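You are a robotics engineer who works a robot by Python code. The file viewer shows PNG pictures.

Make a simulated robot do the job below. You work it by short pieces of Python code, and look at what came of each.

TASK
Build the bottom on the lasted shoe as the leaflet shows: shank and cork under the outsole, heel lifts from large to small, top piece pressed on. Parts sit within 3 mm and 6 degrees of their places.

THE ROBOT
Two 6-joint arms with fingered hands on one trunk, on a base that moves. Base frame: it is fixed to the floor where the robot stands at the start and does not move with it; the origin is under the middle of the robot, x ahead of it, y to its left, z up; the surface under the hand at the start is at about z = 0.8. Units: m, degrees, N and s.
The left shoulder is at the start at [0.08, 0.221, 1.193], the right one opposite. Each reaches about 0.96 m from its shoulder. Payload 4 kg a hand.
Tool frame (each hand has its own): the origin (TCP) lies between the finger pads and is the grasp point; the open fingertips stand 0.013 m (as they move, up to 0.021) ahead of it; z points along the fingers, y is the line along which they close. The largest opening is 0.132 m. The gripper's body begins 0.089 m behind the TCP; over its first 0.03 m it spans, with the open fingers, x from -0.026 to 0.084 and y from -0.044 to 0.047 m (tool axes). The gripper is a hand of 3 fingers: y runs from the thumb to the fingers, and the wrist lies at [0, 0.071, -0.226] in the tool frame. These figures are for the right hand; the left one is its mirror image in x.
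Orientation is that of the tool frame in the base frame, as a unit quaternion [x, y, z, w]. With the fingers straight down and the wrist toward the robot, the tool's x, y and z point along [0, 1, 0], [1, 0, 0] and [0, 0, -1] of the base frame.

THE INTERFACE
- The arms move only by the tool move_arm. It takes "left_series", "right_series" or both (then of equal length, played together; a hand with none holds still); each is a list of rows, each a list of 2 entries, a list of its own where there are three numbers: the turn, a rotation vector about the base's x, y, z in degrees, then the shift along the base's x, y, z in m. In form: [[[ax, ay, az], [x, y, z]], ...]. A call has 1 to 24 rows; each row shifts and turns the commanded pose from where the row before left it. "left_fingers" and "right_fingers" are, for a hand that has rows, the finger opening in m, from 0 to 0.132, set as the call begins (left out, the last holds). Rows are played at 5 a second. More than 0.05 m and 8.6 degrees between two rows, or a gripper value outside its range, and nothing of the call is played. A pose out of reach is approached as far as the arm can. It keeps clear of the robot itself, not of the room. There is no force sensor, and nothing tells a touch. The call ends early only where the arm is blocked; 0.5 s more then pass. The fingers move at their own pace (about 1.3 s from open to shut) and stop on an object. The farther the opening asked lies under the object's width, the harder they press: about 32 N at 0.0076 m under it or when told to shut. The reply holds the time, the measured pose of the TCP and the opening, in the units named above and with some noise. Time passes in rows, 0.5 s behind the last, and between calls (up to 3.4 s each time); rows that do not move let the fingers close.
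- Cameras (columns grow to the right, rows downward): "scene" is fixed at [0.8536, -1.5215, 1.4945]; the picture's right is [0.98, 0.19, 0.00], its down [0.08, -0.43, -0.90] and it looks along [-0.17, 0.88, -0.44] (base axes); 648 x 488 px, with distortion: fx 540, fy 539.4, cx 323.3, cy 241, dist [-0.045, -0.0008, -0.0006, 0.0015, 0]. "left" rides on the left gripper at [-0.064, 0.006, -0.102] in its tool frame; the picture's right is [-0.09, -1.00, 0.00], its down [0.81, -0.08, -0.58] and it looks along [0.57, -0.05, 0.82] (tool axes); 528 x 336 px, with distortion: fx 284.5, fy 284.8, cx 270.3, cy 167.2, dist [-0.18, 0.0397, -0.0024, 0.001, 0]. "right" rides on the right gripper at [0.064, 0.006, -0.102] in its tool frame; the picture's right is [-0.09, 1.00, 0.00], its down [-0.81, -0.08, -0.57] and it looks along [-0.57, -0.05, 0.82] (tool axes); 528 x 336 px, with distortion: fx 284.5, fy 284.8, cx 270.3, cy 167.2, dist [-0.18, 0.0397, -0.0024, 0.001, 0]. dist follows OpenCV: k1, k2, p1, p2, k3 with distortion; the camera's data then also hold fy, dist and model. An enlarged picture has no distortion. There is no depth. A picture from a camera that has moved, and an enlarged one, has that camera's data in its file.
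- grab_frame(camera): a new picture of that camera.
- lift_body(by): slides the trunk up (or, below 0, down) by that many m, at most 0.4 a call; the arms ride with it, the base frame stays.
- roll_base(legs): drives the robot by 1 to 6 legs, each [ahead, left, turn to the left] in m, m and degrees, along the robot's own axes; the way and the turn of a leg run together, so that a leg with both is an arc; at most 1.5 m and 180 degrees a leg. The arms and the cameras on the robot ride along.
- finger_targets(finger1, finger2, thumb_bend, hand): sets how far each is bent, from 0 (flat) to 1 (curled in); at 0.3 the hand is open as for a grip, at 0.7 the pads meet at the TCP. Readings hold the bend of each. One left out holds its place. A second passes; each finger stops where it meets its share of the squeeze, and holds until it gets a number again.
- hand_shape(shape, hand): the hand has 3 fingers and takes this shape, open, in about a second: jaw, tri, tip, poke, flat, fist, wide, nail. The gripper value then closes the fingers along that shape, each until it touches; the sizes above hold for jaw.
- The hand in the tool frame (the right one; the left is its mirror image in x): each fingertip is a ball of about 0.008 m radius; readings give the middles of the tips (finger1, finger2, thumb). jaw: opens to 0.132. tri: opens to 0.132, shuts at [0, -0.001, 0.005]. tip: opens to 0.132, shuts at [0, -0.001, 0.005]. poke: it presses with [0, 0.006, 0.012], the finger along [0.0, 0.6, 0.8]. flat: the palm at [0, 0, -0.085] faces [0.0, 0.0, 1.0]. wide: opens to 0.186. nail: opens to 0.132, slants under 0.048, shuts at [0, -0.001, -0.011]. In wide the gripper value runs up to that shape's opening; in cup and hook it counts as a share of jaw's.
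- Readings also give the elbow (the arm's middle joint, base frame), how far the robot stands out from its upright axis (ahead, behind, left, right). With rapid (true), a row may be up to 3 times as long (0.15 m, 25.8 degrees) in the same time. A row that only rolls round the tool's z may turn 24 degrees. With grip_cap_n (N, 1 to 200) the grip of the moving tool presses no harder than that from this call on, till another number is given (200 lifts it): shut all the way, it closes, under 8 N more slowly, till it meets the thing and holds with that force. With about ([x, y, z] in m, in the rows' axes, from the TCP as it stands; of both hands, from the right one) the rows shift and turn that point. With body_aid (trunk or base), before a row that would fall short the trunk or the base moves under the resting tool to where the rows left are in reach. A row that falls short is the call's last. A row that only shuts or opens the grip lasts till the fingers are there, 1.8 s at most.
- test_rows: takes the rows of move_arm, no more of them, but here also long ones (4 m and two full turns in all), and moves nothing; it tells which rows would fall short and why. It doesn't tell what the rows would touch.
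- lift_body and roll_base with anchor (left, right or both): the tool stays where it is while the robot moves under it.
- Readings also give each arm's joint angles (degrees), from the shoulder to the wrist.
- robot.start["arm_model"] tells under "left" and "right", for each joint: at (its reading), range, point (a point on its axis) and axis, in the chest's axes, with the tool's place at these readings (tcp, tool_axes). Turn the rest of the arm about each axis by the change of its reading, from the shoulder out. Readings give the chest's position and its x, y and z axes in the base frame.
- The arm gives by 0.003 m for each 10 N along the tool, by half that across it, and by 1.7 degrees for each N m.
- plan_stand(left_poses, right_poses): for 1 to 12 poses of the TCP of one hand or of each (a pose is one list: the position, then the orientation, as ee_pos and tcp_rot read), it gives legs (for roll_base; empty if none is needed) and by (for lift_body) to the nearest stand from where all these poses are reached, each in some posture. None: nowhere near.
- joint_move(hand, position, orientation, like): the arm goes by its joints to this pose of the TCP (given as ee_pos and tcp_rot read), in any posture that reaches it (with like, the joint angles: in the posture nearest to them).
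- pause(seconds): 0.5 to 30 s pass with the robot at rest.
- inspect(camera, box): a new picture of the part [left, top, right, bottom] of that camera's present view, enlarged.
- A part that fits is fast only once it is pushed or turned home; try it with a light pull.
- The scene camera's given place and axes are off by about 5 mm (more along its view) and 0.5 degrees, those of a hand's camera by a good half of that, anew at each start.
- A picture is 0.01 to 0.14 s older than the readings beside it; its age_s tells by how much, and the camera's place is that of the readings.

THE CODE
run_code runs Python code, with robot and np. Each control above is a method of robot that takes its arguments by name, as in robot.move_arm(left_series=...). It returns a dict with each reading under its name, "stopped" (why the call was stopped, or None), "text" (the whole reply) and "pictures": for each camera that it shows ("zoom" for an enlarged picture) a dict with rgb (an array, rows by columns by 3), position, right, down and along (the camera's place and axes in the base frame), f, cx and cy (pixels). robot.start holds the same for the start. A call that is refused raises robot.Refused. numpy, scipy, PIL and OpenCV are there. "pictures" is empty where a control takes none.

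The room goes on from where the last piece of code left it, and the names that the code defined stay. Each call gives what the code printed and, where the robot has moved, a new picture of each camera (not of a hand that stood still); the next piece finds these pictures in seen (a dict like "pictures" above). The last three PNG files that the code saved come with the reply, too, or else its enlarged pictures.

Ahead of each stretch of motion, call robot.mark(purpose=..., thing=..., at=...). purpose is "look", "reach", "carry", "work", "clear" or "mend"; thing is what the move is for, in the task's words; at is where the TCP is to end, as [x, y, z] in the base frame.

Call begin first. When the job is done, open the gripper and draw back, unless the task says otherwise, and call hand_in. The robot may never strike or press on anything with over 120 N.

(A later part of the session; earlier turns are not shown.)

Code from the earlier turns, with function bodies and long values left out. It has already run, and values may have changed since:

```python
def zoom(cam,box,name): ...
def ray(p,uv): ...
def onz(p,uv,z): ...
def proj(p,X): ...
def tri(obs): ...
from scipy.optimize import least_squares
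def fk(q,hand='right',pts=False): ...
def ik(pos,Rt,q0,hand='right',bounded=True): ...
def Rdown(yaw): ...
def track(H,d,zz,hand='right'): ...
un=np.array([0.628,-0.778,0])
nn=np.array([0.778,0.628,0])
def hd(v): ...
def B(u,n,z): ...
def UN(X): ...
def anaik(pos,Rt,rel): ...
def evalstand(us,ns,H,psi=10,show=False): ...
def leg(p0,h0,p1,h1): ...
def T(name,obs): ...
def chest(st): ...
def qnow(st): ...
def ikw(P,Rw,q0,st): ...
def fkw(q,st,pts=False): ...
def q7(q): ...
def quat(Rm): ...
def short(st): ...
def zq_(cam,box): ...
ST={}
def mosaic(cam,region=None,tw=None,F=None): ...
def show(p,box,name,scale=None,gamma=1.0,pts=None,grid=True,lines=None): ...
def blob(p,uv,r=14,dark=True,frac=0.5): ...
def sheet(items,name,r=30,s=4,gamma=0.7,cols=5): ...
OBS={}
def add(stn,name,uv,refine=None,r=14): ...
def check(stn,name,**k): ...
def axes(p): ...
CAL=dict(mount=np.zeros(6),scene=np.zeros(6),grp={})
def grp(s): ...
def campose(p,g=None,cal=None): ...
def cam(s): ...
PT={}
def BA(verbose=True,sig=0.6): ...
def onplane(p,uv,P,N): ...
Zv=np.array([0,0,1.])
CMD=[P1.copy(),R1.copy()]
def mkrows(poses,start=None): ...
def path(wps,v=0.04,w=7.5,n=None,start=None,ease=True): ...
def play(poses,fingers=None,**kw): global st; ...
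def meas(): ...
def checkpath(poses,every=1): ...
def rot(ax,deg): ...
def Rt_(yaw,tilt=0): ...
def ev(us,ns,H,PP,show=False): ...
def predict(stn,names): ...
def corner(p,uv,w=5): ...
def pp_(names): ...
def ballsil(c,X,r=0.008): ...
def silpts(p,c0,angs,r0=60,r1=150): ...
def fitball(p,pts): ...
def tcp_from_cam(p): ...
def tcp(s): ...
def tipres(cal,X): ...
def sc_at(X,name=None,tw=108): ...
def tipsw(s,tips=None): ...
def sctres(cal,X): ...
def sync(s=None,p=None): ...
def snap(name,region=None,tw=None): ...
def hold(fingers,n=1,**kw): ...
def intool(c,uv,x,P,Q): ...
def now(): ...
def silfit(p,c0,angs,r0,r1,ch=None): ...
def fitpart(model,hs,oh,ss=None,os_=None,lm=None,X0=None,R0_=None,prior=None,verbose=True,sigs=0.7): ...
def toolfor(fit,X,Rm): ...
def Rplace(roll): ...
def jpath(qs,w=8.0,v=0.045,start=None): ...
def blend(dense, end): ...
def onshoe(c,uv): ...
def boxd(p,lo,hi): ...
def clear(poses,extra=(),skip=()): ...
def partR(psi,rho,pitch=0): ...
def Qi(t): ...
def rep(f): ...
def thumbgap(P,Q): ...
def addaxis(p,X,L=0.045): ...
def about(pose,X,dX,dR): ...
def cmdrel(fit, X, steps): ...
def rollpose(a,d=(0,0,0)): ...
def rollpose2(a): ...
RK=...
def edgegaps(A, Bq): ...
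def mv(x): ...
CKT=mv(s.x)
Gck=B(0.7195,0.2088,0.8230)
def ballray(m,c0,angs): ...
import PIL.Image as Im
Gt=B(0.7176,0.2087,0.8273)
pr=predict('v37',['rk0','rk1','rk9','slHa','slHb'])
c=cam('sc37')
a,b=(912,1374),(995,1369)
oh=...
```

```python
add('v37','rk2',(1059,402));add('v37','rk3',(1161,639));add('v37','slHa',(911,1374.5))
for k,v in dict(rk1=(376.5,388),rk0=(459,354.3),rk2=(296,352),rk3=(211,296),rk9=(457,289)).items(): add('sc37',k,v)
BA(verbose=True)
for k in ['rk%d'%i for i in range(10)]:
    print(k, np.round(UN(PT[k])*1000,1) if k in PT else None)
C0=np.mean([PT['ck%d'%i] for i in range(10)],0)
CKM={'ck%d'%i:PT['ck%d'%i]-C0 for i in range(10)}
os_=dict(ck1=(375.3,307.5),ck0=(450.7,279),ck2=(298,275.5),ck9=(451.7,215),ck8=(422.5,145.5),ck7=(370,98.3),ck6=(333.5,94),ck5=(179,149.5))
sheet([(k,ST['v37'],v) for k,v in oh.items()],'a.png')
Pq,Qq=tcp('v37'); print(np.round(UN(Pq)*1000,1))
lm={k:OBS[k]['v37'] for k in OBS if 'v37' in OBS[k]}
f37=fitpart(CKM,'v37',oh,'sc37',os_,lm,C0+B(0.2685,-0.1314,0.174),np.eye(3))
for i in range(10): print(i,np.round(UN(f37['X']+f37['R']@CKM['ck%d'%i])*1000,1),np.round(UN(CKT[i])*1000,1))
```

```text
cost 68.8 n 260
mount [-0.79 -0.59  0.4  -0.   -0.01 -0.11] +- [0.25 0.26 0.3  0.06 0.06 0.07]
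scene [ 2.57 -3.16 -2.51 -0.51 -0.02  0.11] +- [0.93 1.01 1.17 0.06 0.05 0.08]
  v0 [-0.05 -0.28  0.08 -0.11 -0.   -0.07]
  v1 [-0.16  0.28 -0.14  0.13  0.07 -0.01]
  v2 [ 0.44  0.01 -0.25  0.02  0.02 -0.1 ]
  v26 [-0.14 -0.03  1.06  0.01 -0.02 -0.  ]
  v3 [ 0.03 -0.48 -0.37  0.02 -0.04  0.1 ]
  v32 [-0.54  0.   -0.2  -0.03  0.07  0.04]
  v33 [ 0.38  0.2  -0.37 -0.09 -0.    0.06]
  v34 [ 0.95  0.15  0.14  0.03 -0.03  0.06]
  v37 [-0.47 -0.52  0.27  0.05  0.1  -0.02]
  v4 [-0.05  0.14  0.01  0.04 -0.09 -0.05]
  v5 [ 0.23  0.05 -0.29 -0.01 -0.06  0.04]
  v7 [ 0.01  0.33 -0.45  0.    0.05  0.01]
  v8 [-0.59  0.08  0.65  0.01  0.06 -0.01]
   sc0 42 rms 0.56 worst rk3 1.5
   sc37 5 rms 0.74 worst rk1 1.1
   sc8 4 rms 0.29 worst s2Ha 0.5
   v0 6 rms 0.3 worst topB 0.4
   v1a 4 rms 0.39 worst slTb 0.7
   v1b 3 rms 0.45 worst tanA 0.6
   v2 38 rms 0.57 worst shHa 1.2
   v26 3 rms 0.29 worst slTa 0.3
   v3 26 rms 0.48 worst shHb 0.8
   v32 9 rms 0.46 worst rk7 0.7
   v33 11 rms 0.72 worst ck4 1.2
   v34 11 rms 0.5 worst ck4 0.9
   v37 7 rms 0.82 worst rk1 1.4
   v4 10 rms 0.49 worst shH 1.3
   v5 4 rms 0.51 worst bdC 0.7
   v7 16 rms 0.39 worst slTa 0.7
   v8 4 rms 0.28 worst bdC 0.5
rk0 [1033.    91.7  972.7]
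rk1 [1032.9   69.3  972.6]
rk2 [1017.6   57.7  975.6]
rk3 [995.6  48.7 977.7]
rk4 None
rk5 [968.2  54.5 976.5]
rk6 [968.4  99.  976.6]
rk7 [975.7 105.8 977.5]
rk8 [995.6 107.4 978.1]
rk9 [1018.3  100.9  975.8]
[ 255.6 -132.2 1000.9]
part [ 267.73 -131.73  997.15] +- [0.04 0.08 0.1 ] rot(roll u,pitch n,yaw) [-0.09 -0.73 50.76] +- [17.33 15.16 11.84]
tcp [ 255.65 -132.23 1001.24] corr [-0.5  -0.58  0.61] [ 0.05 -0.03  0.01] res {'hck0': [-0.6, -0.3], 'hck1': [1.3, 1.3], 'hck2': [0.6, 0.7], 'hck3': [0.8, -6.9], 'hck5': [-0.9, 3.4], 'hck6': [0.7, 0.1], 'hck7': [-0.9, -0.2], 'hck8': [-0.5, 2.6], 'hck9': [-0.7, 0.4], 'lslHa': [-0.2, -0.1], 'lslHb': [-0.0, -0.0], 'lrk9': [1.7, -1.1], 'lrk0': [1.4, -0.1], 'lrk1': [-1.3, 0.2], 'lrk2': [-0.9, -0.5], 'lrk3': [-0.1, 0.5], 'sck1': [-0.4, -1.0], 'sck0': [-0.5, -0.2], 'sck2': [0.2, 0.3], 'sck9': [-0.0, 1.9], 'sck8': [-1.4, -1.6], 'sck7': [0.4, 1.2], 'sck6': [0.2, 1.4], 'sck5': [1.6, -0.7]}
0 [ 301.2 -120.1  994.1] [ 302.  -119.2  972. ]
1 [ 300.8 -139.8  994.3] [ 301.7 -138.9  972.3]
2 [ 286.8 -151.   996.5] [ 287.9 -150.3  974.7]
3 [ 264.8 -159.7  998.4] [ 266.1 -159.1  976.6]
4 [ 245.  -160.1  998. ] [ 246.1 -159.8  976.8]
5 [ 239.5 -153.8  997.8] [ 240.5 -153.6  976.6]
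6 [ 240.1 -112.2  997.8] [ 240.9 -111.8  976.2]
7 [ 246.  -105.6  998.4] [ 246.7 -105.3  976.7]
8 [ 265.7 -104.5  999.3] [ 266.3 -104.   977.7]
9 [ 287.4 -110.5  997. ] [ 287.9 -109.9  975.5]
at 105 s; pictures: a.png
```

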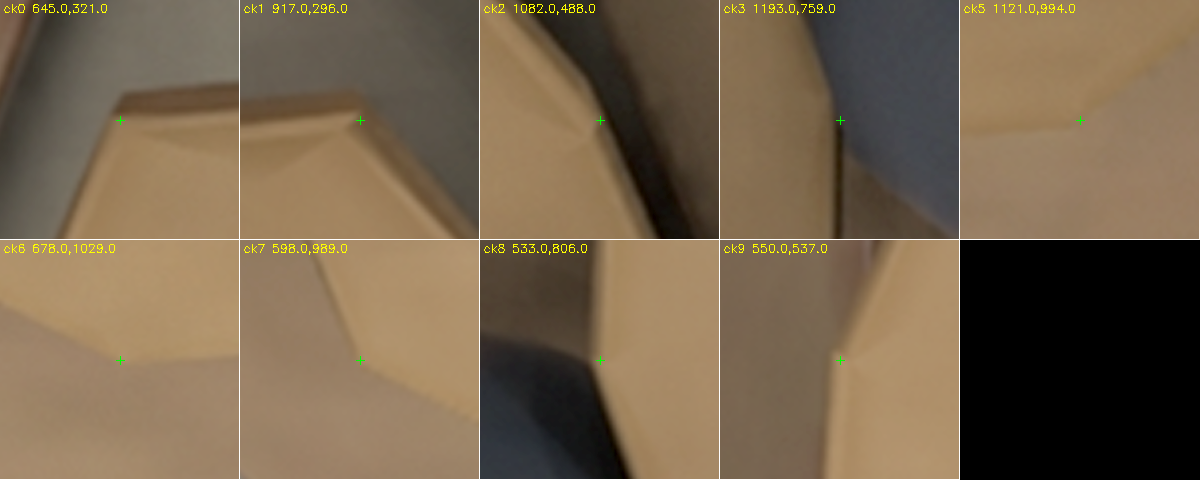

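```python
import dis
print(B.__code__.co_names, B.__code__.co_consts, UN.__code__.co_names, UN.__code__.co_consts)
CKC=C0.copy()
print(un,nn)
C0=Gt-0.7176*np.r_[un[:2],0]-0.2087*np.r_[nn[:2],0]; C0[2]=0
print(C0)
print(B(0.7195,0.2088,0.8230)-Gck, UN(Gck))
# names that helpers rely on
used=set()
import types
for k,v in list(globals().items()):
    if isinstance(v,types.FunctionType) and v.__globals__ is globals():
        def walk(co):
            for n_ in co.co_names:
                if n_ in globals() and not isinstance(globals()[n_],(types.FunctionType,types.ModuleType)): used.add(n_)
            for cc in co.co_consts:
                if isinstance(cc,types.CodeType): walk(cc)
        walk(v.__code__)
print(sorted(used))
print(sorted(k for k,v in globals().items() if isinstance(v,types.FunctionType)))
```

```text
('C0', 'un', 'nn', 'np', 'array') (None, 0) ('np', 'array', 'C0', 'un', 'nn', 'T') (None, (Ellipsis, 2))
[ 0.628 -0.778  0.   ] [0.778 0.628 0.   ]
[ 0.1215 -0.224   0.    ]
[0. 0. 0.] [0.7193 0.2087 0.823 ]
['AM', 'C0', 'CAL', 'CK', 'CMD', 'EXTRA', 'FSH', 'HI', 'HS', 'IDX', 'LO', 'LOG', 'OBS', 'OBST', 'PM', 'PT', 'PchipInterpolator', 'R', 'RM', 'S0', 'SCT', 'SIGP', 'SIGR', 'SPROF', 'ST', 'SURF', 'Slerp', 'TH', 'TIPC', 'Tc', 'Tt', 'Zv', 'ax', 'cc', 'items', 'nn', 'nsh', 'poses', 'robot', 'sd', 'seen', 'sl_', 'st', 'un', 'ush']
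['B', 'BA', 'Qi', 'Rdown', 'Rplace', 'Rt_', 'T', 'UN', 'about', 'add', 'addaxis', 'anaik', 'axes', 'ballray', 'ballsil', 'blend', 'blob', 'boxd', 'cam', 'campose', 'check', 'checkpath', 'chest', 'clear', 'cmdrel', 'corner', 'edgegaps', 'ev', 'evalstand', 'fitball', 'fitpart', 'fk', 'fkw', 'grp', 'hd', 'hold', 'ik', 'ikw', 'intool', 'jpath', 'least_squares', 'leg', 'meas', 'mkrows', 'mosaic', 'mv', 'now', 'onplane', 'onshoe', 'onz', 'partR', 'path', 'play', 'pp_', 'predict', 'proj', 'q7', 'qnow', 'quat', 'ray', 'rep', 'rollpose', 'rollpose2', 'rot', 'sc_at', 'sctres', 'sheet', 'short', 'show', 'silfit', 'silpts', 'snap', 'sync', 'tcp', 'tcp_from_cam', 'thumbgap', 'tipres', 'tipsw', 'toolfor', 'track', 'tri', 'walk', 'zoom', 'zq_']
at 105 s; pictures: none, as the robot has not moved
```

```python
oh.update(ck3=(1191.5,753),ck5=(1121,996),ck8=(532,807.5),ck1=(917,294.5),ck0=(644.5,320))
f37=fitpart(CKM,'v37',oh,'sc37',os_,lm,f37['X'],f37['R'])
cur=np.array([f37['X']+f37['R']@CKM['ck%d'%i] for i in range(10)])
RKn=np.array([PT['rk%d'%i] if 'rk%d'%i in PT else RK[i]+B(-0.0002,0.0002,0)-B(0,0,0) for i in range(10)])
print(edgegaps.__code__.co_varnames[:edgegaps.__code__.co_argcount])
def gaps2(poly,rim):
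    out=[]
    cen=rim[:,:2].mean(0)
    for i in range(10):
        a,b=rim[i,:2],rim[(i+1)%10,:2];d=(b-a)/np.linalg.norm(b-a);nv=np.array([-d[1],d[0]])
        if nv@(cen-a)<0:nv=-nv
        out+= [(poly[i,:2]-a)@nv,(poly[(i+1)%10,:2]-a)@nv]
    return np.array(out)
cu=UN(cur)*1000;ru=UN(RKn)*1000
print(np.round(gaps2(cu,ru),1))
def mv2(x):
    cen=cu.mean(0);a=np.radians(x[2]);Rm=np.array([[np.cos(a),-np.sin(a),0],[np.sin(a),np.cos(a),0],[0,0,1]])
    return (cu-cen)@Rm.T+cen+[x[0],x[1],0]
r_=least_squares(lambda x:gaps2(mv2(x),ru)-x[3],[0,0,0,1.5])
print(r_.x, np.round(gaps2(mv2(r_.x),ru),1))
print('height over rim',np.round(cu[:,2]-ru[:,2],1))
print('tcp',np.round(UN(f37['P'])*1000,1))
```

```text
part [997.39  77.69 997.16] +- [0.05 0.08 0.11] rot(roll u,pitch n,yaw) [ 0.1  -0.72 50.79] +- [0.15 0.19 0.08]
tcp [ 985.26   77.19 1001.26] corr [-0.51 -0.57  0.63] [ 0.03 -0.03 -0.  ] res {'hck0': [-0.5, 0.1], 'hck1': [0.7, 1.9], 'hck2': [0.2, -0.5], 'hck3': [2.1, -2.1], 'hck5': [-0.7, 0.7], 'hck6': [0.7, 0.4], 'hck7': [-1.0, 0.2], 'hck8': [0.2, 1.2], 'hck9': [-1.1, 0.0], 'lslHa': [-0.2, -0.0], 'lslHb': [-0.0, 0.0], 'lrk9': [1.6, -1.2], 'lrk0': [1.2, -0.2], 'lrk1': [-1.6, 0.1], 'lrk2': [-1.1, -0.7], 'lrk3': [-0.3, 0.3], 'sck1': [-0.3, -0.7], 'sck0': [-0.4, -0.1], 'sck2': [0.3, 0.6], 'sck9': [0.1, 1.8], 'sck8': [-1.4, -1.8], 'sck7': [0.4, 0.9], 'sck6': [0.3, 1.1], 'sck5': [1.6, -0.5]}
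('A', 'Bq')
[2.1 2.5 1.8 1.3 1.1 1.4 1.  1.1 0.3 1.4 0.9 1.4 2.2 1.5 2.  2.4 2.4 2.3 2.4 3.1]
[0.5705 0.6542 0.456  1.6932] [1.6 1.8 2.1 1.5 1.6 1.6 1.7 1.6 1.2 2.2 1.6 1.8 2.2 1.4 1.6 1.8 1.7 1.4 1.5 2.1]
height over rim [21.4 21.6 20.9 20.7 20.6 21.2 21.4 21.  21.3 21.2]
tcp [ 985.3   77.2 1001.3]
at 105 s; pictures: none, as the robot has not moved
```

```python
dX=B(0.00057,0.00065,-0.0074)-B(0,0,0)
tgt=about(CMD,f37['X'],dX,rot(Zv,0.45))
print(np.round(UN(tgt[0])*1000,1))
robot.mark(purpose="carry",thing="cork",at=[float(x) for x in np.round(tgt[0],4)])
ps=path([tgt],n=3)
play(ps)
snap('v38',(150,0,420,260)); sc_at(B(0.995,0.077,0.985),'sc38')
Im.fromarray(ST['v38']['rgb']).save('a.png')
show(ST['sc38'],(160,100,480,420),'b.png',scale=4,gamma=0.7)
```

```text
[986.6  77.6 994.6]
t 106.3 stopped None UN [0.9861 0.0768 0.9953] rot [-0.0106 -0.0082 -0.9999] yaw 218.92 grip 0.0525 q [ 78.7  46.2  53.9  36.5 -85.2 112.1] H 1.4323
   tips [[0.0114, 0.0349, 0.0051], [-0.0126, 0.0353, 0.0055], [-0.0005, -0.0362, 0.0049]] [0.54, 0.53, 0.54] | 
   meas-cmd mm(u,n,z) [-0.51 -0.8   0.7 ] deg [-0.07  0.01 -0.03]
v38 (1418, 1541, 3) tcp [986.4833  78.1828 992.566 ] cmd [986.6475  77.6353 994.6   ]
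at 106 s; pictures: scene, right, a.png, b.png
```

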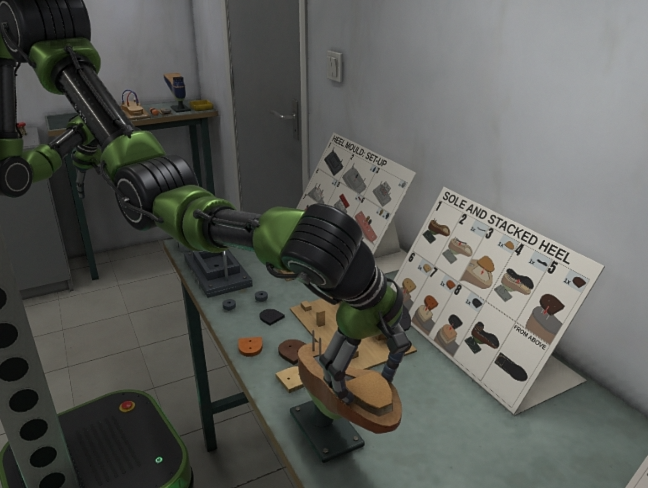

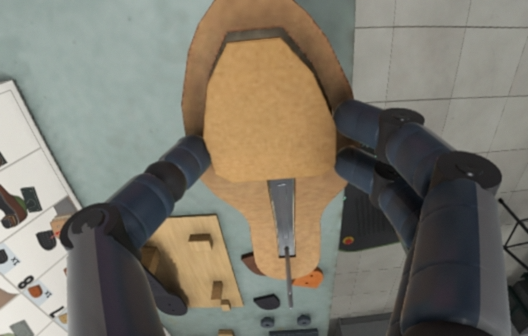

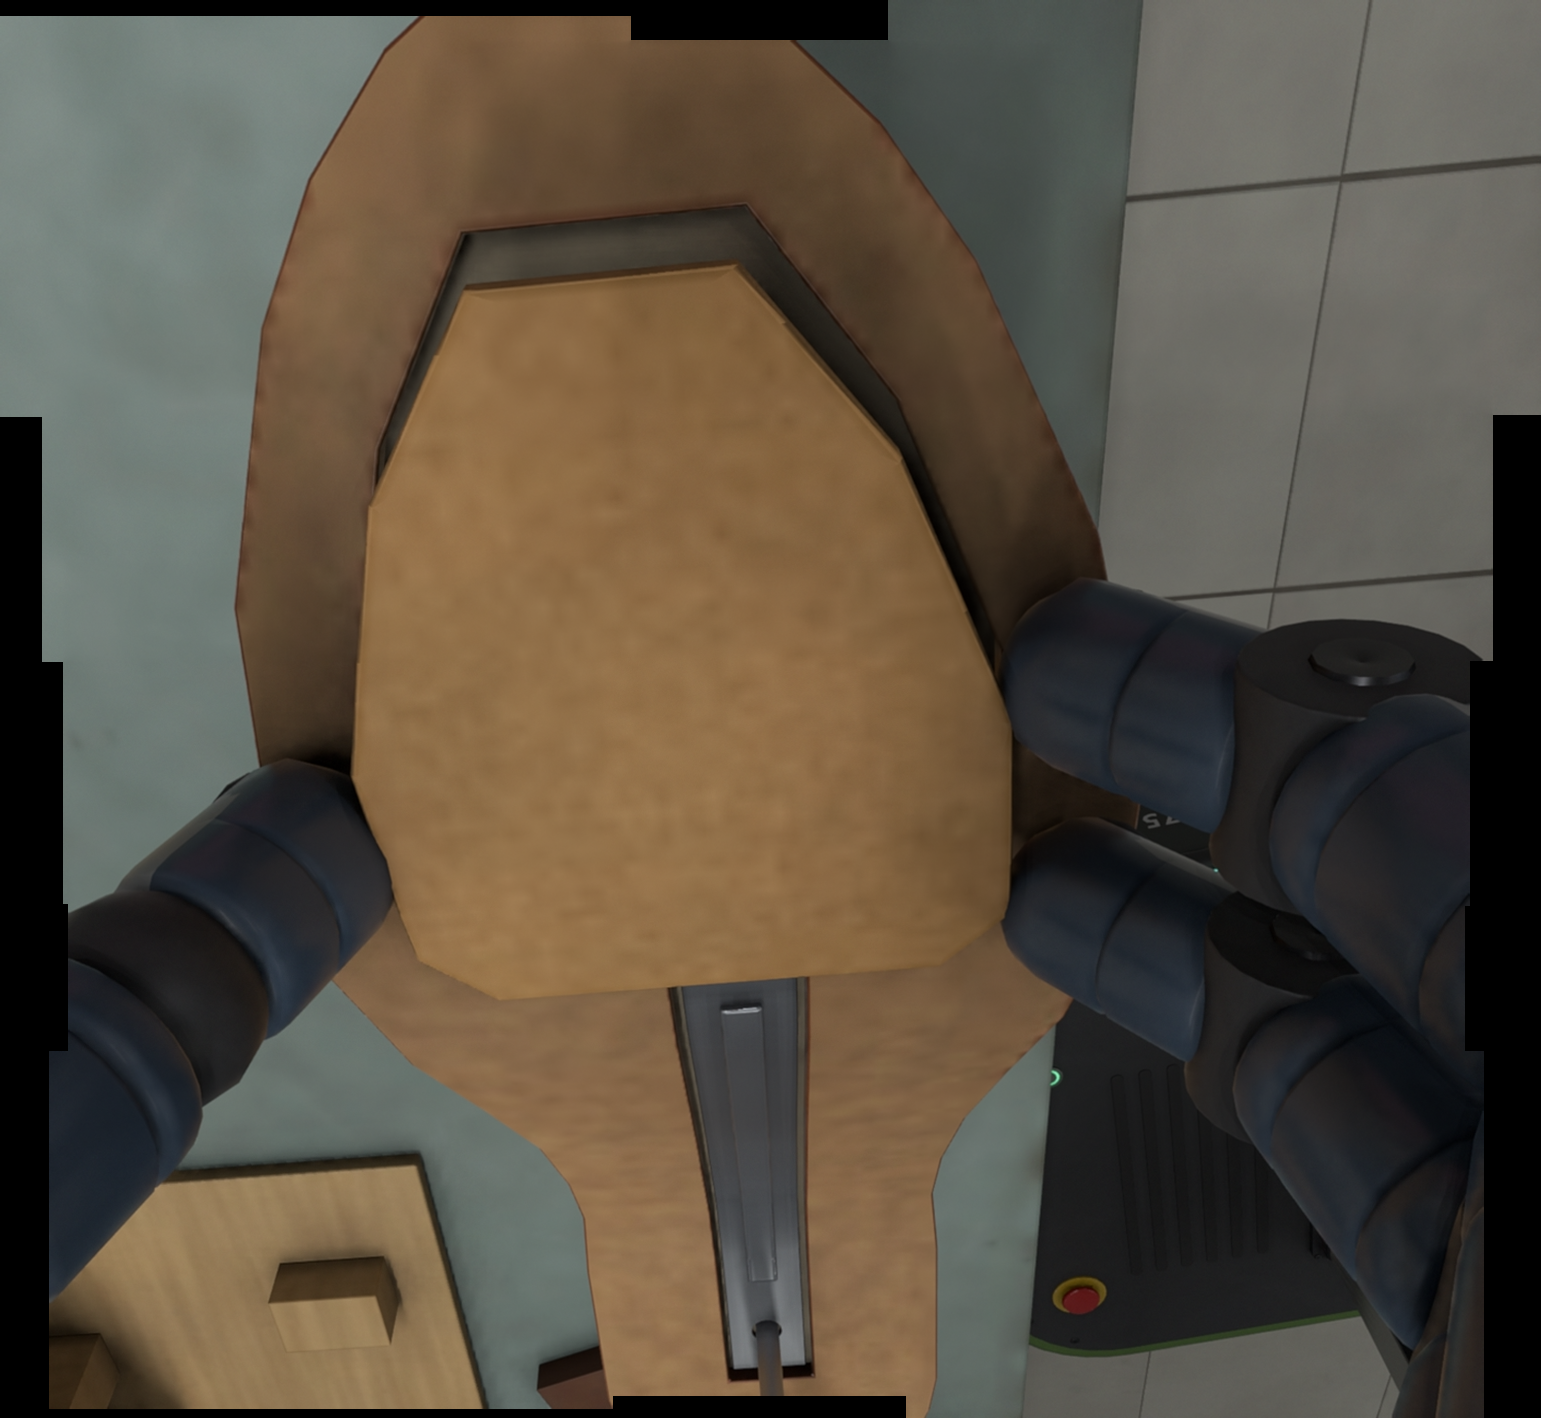

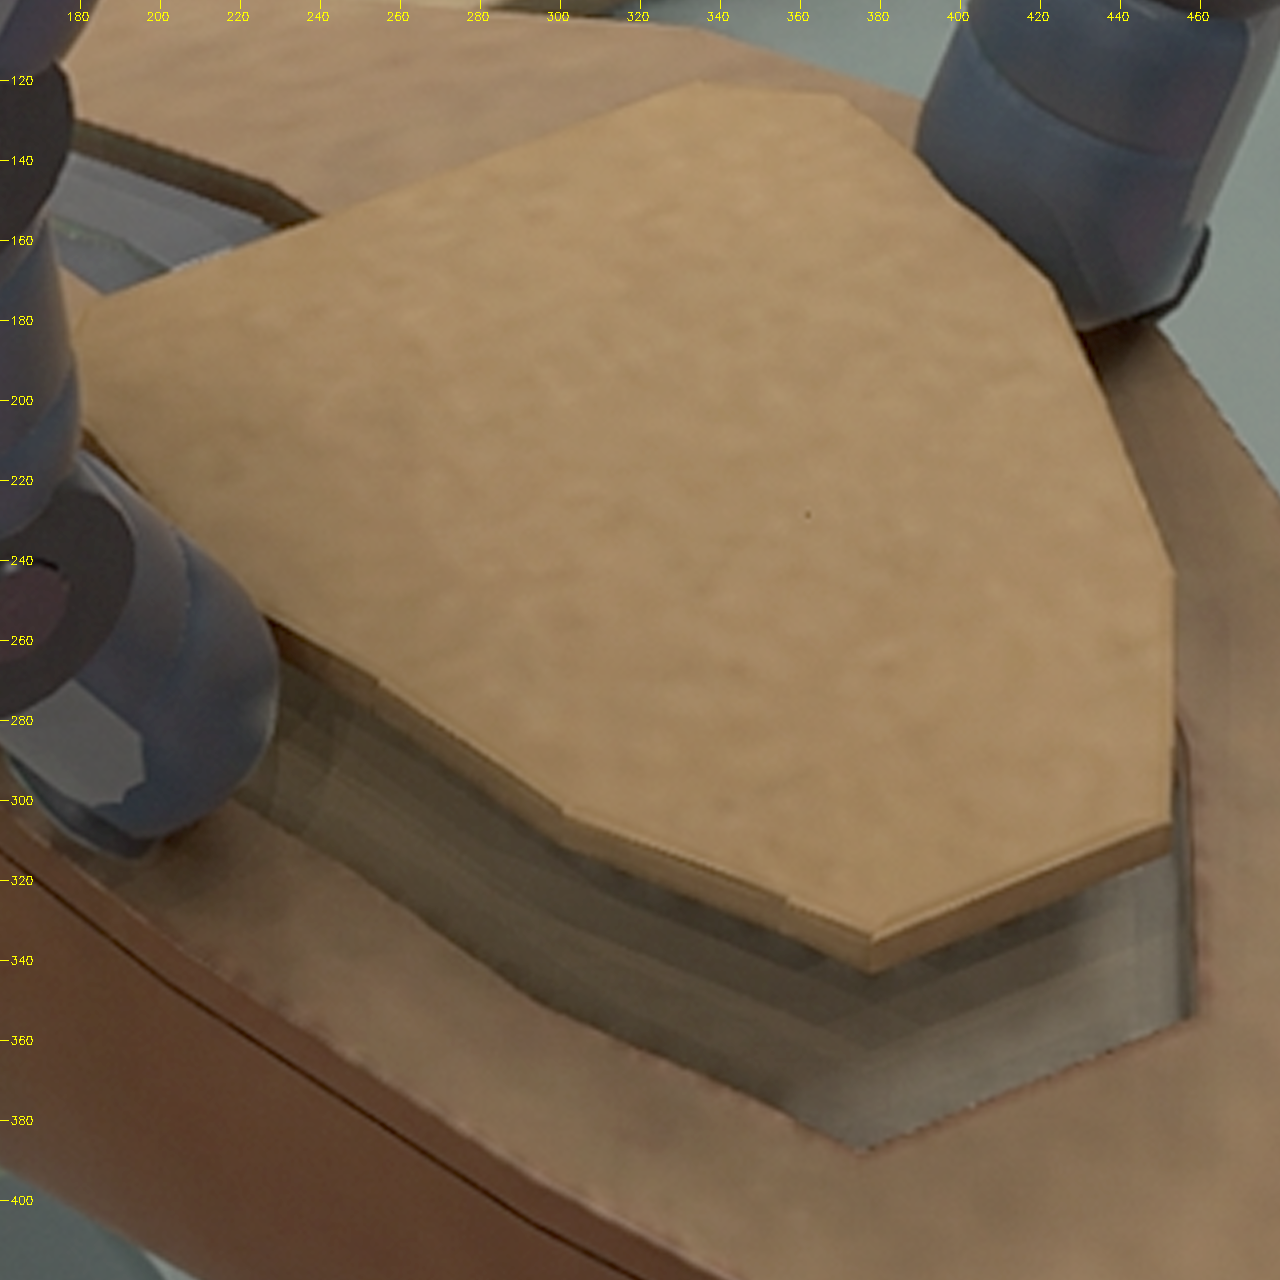

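```python
oh=dict(ck0=(464.5,290),ck1=(737,265),ck2=(901.5,458),ck3=(1011,723),ck5=(941,964.5),ck6=(498,999),ck7=(418,959),ck8=(351.5,777),ck9=(369.5,507))
lm=dict(rk0=(460.5,232.5),rk1=(748,204),rk2=(899,398),rk9=(378,443),slHa=(728,1381),slHb=(815,1377))
os_=dict(ck1=(378.3,333),ck0=(452.7,304.5),ck2=(301,301.5),ck9=(453.7,241.5),ck8=(423.5,171.5),ck7=(371.5,124),ck6=(335,120.3))
sheet([(k,ST['v38'],v) for k,v in list(oh.items())+list(lm.items())],'a.png')
f38=fitpart(CKM,'v38',oh,'sc38',os_,lm,f37['X']+dX,f37['R'])
cur=np.array([f38['X']+f38['R']@CKM['ck%d'%i] for i in range(10)]);cu=UN(cur)*1000
r_=least_squares(lambda x:gaps2(mv2(x),ru)-x[3],[0,0,0,1.5])
print(r_.x, np.round(gaps2(cu,ru),1))
print('height over rim',np.round(cu[:,2]-ru[:,2],1))
```

```text
part [997.76  78.42 989.45] +- [0.05 0.09 0.12] rot(roll u,pitch n,yaw) [-0.23 -0.71 51.21] +- [0.15 0.22 0.08]
tcp [985.62  77.8  993.56] corr [-0.84  0.43  0.99] [-0.05  0.02 -0.1 ] res {'hck0': [-0.8, -0.2], 'hck1': [0.6, 1.4], 'hck2': [0.5, -0.2], 'hck3': [2.2, -1.8], 'hck5': [-1.4, 2.1], 'hck6': [0.1, -0.4], 'hck7': [-1.5, -0.6], 'hck8': [0.3, 1.1], 'hck9': [-1.0, -0.3], 'lrk0': [1.9, -0.9], 'lrk1': [-3.0, -1.3], 'lrk2': [0.0, 2.1], 'lrk9': [2.2, -0.3], 'lslHa': [0.4, 0.5], 'lslHb': [-0.4, -0.7], 'sck1': [-0.1, -0.3], 'sck0': [0.1, 0.1], 'sck2': [0.7, 0.8], 'sck9': [-0.1, 1.0], 'sck8': [-1.1, -2.1], 'sck7': [-0.1, 0.9], 'sck6': [-0.1, 0.6]}
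[ 0.2027 -0.0755  0.0529  1.6911] [1.8 2.  2.3 1.6 1.7 1.8 1.7 1.7 1.1 2.2 1.4 1.6 2.  1.2 1.5 1.7 1.7 1.4 1.5 2.1]
height over rim [13.7 14.  13.3 13.1 13.  13.6 13.5 13.1 13.4 13.4]
at 106 s; pictures: a.png
```

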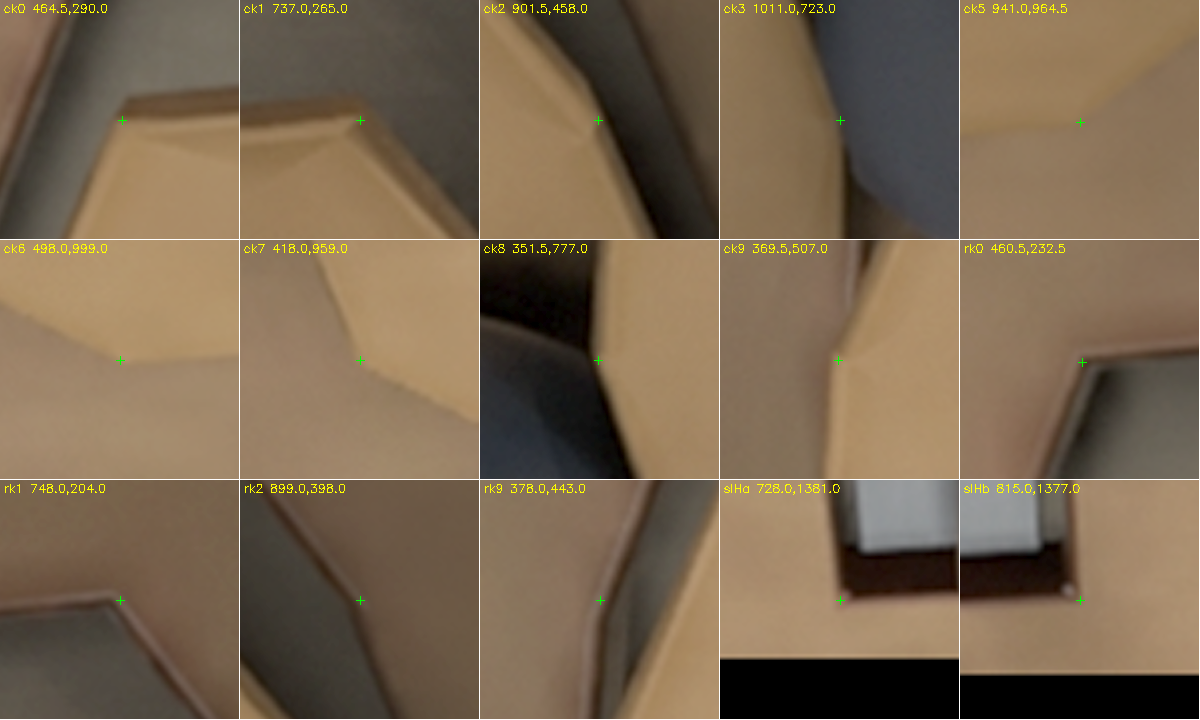

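```python
robot.mark(purpose="clear",thing="cork",at=[float(x) for x in np.round(CMD[0],4)])
hold(0.068,grip_cap_n=200)
snap('v39',(150,0,420,260)); sc_at(B(0.995,0.077,0.985),'sc39')
Im.fromarray(ST['v39']['rgb']).save('a.png')
show(ST['sc39'],(160,100,480,420),'b.png',scale=4,gamma=0.7)
```

```text
t 107.4 stopped None UN [0.9863 0.0767 0.9953] rot [-0.0088 -0.0091 -0.9999] yaw 218.82 grip 0.0681 q [ 78.7  46.1  53.9  36.5 -85.2 112.1] H 1.4323
   tips [[0.0126, 0.0419, 0.0045], [-0.013, 0.0418, 0.0053], [0.0002, -0.0423, 0.005]] [0.5, 0.49, 0.5] | 
   meas-cmd mm(u,n,z) [-0.35 -0.92  0.7 ] deg [-0.02 -0.09 -0.13]
v39 (1418, 1541, 3) tcp [986.6536  78.0096 992.5186] cmd [986.6475  77.6353 994.6   ]
at 107 s; pictures: scene, right, a.png, b.png
```

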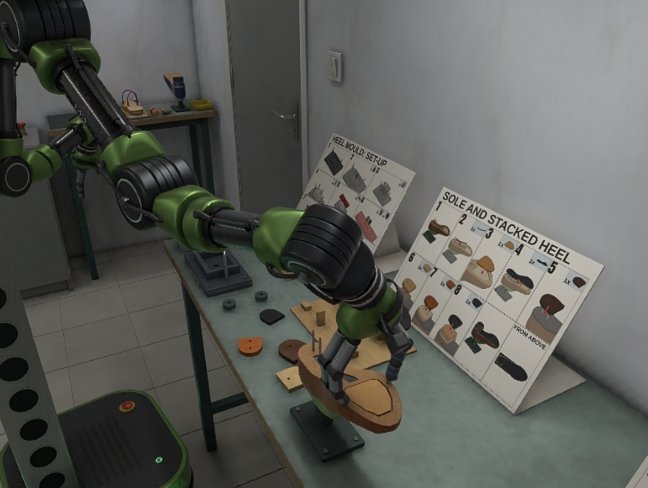

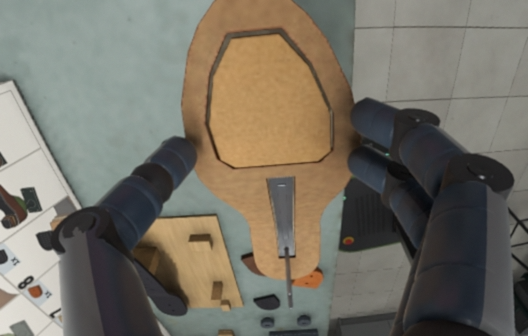

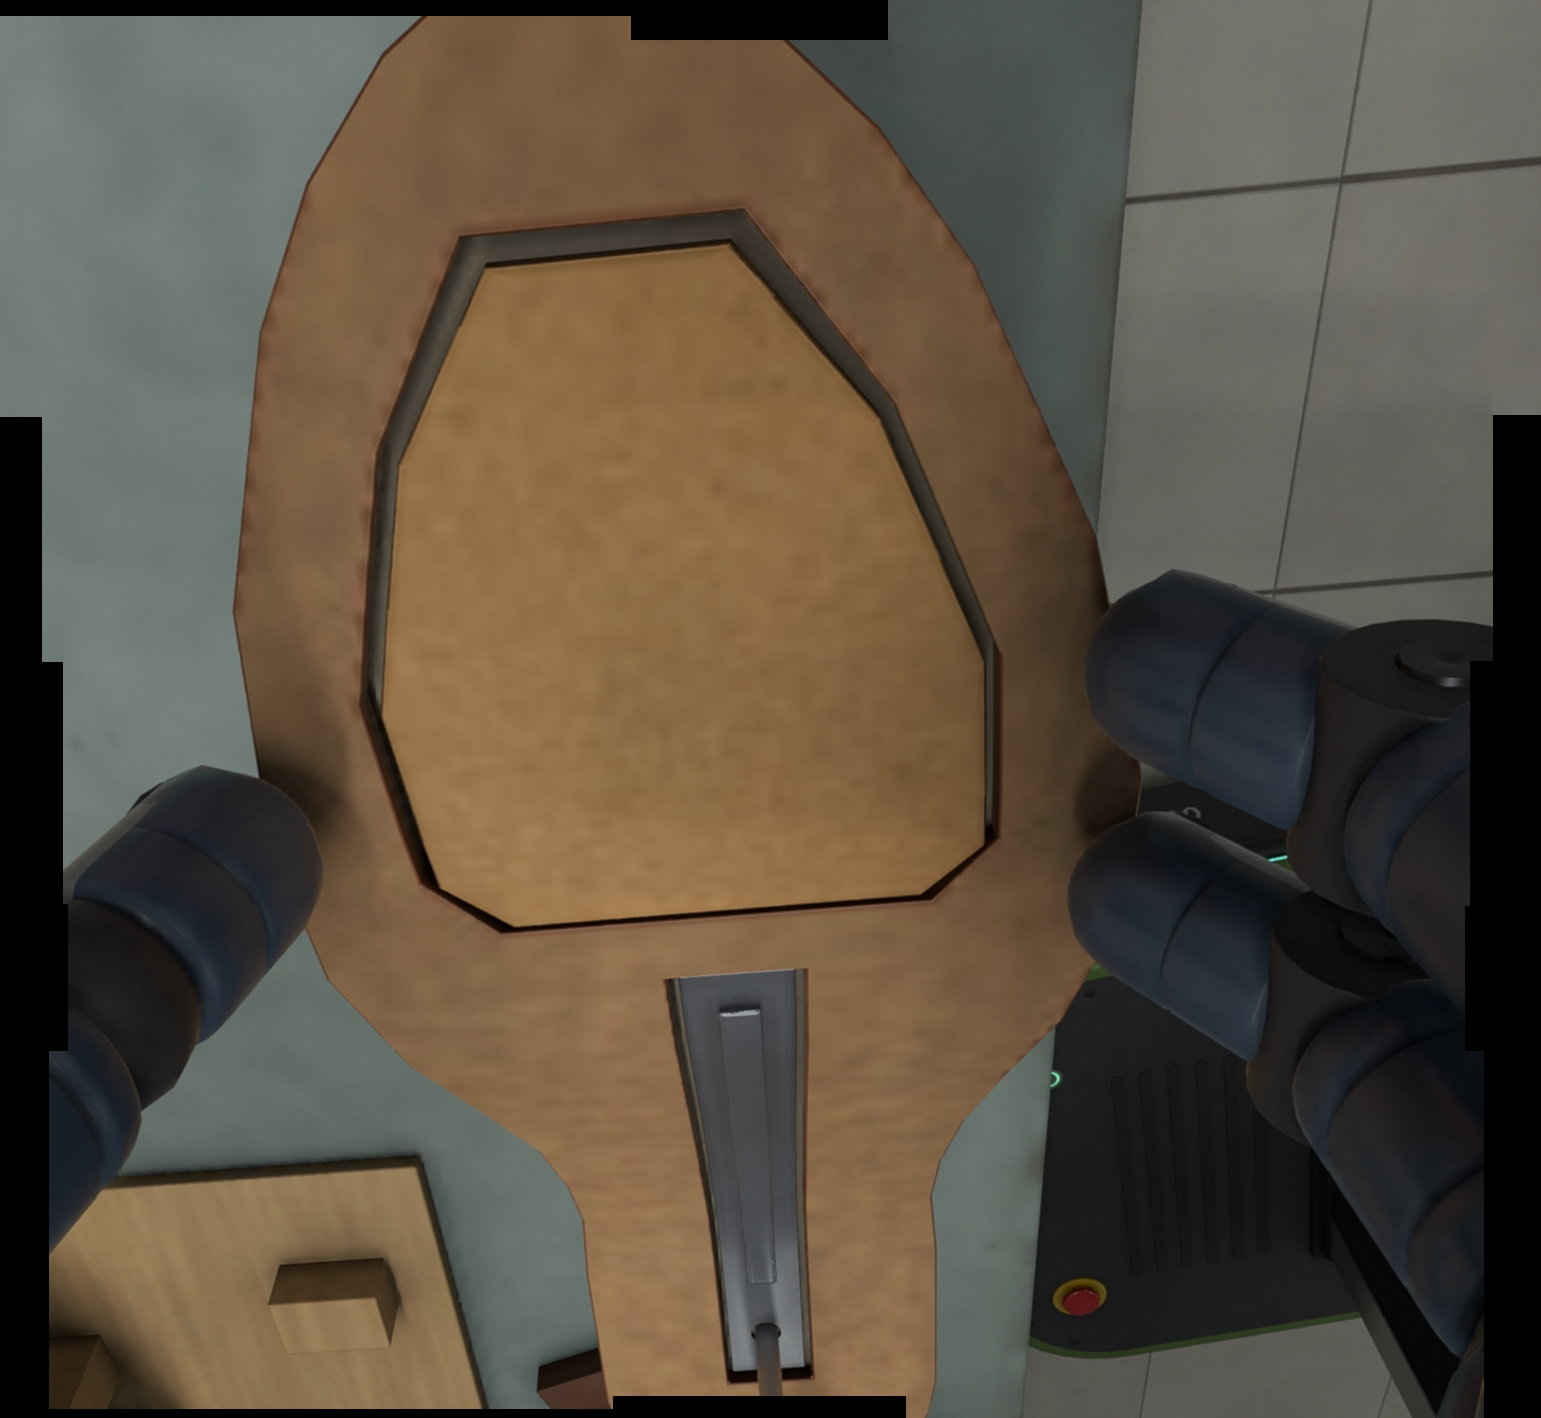

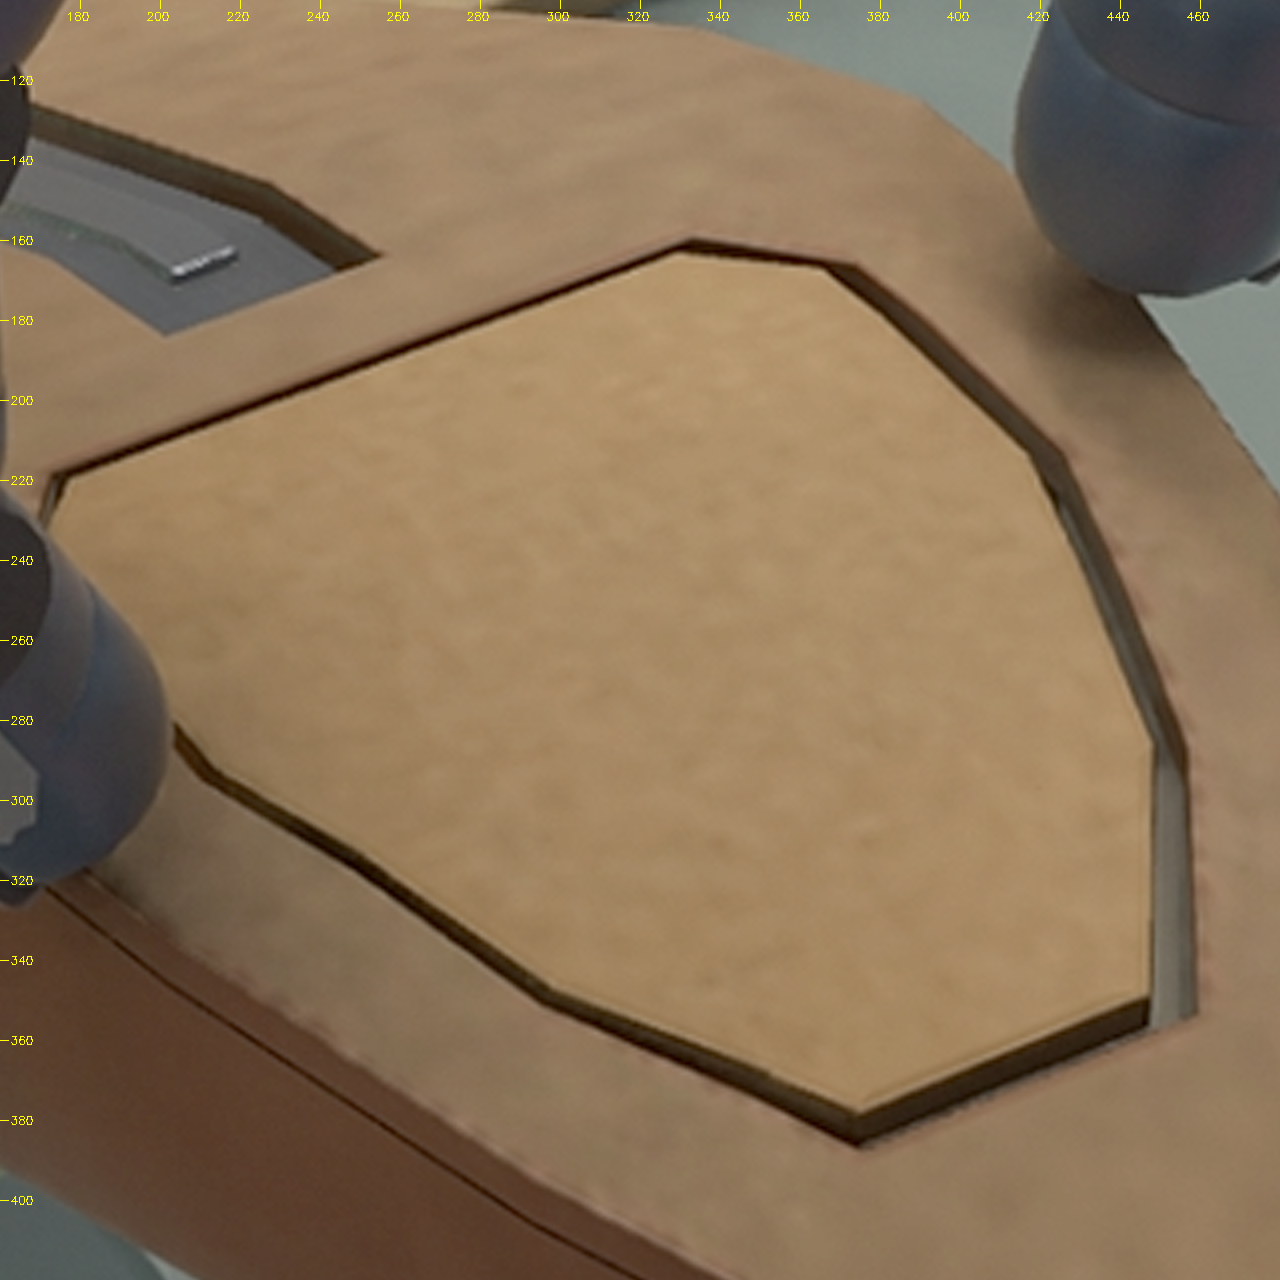

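```python
oh=dict(ck0=(485,268),ck1=(730,243.5),ck2=(880,420),ck3=(984,664),ck4=(984,845),ck5=(921,894),ck6=(514,928),ck7=(440,889),ck8=(382,717),ck9=(399,465))
lm=dict(rk0=(459,237),rk1=(746,208),rk2=(895,400),rk3=(1001,653),rk9=(376,446),rk8=(360,706),rk7=(420,884),rk6=(501,934),rk5=(934,900),slHa=(728,1383),slHb=(814,1378.5))
os_=dict(ck1=(374.5,377.5),ck0=(447,348.7),ck2=(298,346.5),ck9=(448.5,286),ck8=(418.5,215),ck7=(366,167.3),ck6=(330.5,163.3),ck5=(177,219.5))
f39=fitpart(CKM,'v39',oh,'sc39',os_,lm,f38['X']-np.array([0,0,0.0135]),f38['R'])
cur=np.array([f39['X']+f39['R']@CKM['ck%d'%i] for i in range(10)]);cu=UN(cur)*1000
r_=least_squares(lambda x:gaps2(mv2(x),ru)-x[3],[0,0,0,1.5])
print(r_.x, np.round(gaps2(cu,ru),1))
print('height over rim',np.round(cu[:,2]-ru[:,2],1))
print({k:list(OBS[k].keys()) for k in ['soR','soF']})
for k in ST:
    c=cam(k) if grp(k) in CAL or k.startswith('sc') else None
    if c is None: continue
    uv=proj(c,B(0.62,0.312,0.84))[0];h,w=ST[k]['rgb'].shape[:2]
    if 0<uv[0]<w and 0<uv[1]<h and (B(0.62,0.312,0.84)-c['position'])@c['along']>0: print(k,np.round(uv),(w,h),np.round(UN(c['position'])*1000), round(c['f']))
```

```text
part [997.1   78.18 975.92] +- [0.04 0.07 0.1 ] rot(roll u,pitch n,yaw) [-0.19 -0.44 51.5 ] +- [0.16 0.18 0.08]
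tcp [985.82  77.61 993.32] corr [-0.83  0.4   0.8 ] [ 0.04 -0.02 -0.07] res {'hck0': [-0.3, 0.2], 'hck1': [0.2, 2.3], 'hck2': [-0.3, -1.1], 'hck3': [0.2, -2.0], 'hck4': [0.1, -0.2], 'hck5': [-0.0, 1.1], 'hck6': [0.3, -1.7], 'hck7': [-0.5, -1.5], 'hck8': [-0.2, -0.7], 'hck9': [-0.4, 0.4], 'lrk0': [1.7, -2.0], 'lrk1': [-2.6, -1.8], 'lrk2': [2.6, 3.7], 'lrk3': [0.8, -1.6], 'lrk9': [2.4, -0.1], 'lrk8': [-1.5, 3.9], 'lrk7': [-0.5, 1.6], 'lrk6': [-0.5, -0.3], 'lrk5': [-1.3, 0.1], 'lslHa': [-0.1, 0.4], 'lslHb': [0.1, -0.2], 'sck1': [-0.8, -0.1], 'sck0': [0.3, 0.1], 'sck2': [-0.2, 0.4], 'sck9': [-0.6, 0.3], 'sck8': [-1.8, -2.4], 'sck7': [-0.1, 0.2], 'sck6': [-0.8, 0.1], 'sck5': [2.6, -1.0]}
[ 0.8646  0.1707 -0.2404  1.6937] [2.6 2.7 2.6 1.9 1.8 1.8 1.5 1.3 0.5 1.5 0.9 0.8 1.7 0.9 1.8 1.9 2.1 1.7 2.1 2.6]
height over rim [-0.   0.4 -0.3 -0.4 -0.4  0.2  0.1 -0.4 -0.1 -0.2]
{'soR': ['v2', 'sc0', 'v3', 'v4'], 'soF': ['v2', 'sc0', 'v4']}
sc0 [826. 164.] (1176, 1137) [1471. -243. 1498.] 3100
sc4 [644. 278.] (648, 488) [1471. -243. 1498.] 3234
sc5 [632. 188.] (648, 488) [1471. -243. 1498.] 3231
sc6 [632. 188.] (648, 488) [1471. -243. 1498.] 3231
sc7 [820. 164.] (1165, 726) [1471. -243. 1498.] 3100
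sc8 [644. 254.] (648, 488) [1471. -243. 1498.] 3234
sc9 [644. 254.] (648, 488) [1471. -243. 1498.] 3234
sc10 [644. 254.] (648, 488) [1471. -243. 1498.] 3234
sc11 [644. 254.] (648, 488) [1471. -243. 1498.] 3234
sc12 [644. 254.] (648, 488) [1471. -243. 1498.] 3234
sc13b [879. 222.] (1253, 843) [1471. -243. 1498.] 3100
sc23 [614. 314.] (648, 488) [1471. -243. 1498.] 3234
sc24 [614. 314.] (648, 488) [1471. -243. 1498.] 3234
sc25 [614. 314.] (648, 488) [1471. -243. 1498.] 3234
sc33 [427.  14.] (648, 488) [1471. -243. 1498.] 3226
at 107 s; pictures: none, as the robot has not moved
```

```python
for k in ['v2','v3','v4','v5','v7','v8']:
    c=cam(k); print(k,np.round(proj(c,np.array([B(0.535,0.312,0.827),B(0.62,0.312,0.84),B(0.75,0.312,0.866)]))).tolist(),ST[k]['rgb'].shape,np.round(UN(c['position'])*1000))
def crop(k,Xs,name,m=120,gamma=0.5,maxw=1400,pts=None,lines=None):
    c=cam(k);uv=proj(c,np.array(Xs));h,w=ST[k]['rgb'].shape[:2]
    bx=(int(max(0,uv[:,0].min()-m)),int(max(0,uv[:,1].min()-m)),int(min(w,uv[:,0].max()+m)),int(min(h,uv[:,1].max()+m)))
    s=min(maxw/(bx[2]-bx[0]),1200/(bx[3]-bx[1]))
    show(ST[k],bx,name,scale=s,gamma=gamma,pts=None if pts is None else proj(c,np.array(pts)),lines=lines)
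    return bx
box=[B(u,n,z) for u,z in ((0.51,0.825),(0.77,0.865)) for n in (0.27,0.36)]
print(crop('v2',box,'a.png',m=60),crop('v4',box,'b.png',m=60),crop('sc0',box,'c.png',m=40))
```

```text
v2 [[609.0, 1564.0], [551.0, 1398.0], [432.0, 1091.0]] (1914, 1768, 3) [ 915.  116. 1233.]
v3 [[564.0, 1309.0], [483.0, 958.0], [307.0, 262.0]] (1914, 1891, 3) [ 663.  185. 1125.]
v4 [[928.0, 1087.0], [719.0, 369.0], [119.0, -1526.0]] (2080, 3276, 3) [ 566.  203. 1002.]
v5 [[-593.0, 1272.0], [-950.0, 336.0], [-2294.0, -2855.0]] (1508, 957, 3) [586. 202. 952.]
v7 [[539.0, 2262.0], [446.0, 2034.0], [247.0, 1621.0]] (1988, 2038, 3) [ 914.   69. 1122.]
v8 [[-293.0, 1101.0], [-570.0, 269.0], [-1472.0, -2208.0]] (1381, 1217, 3) [575. 202. 974.]
(197, 956, 792, 1677) (0, 0, 1334, 1349) (556, 0, 1176, 387)
at 107 s; pictures: a.png, b.png, c.png
```

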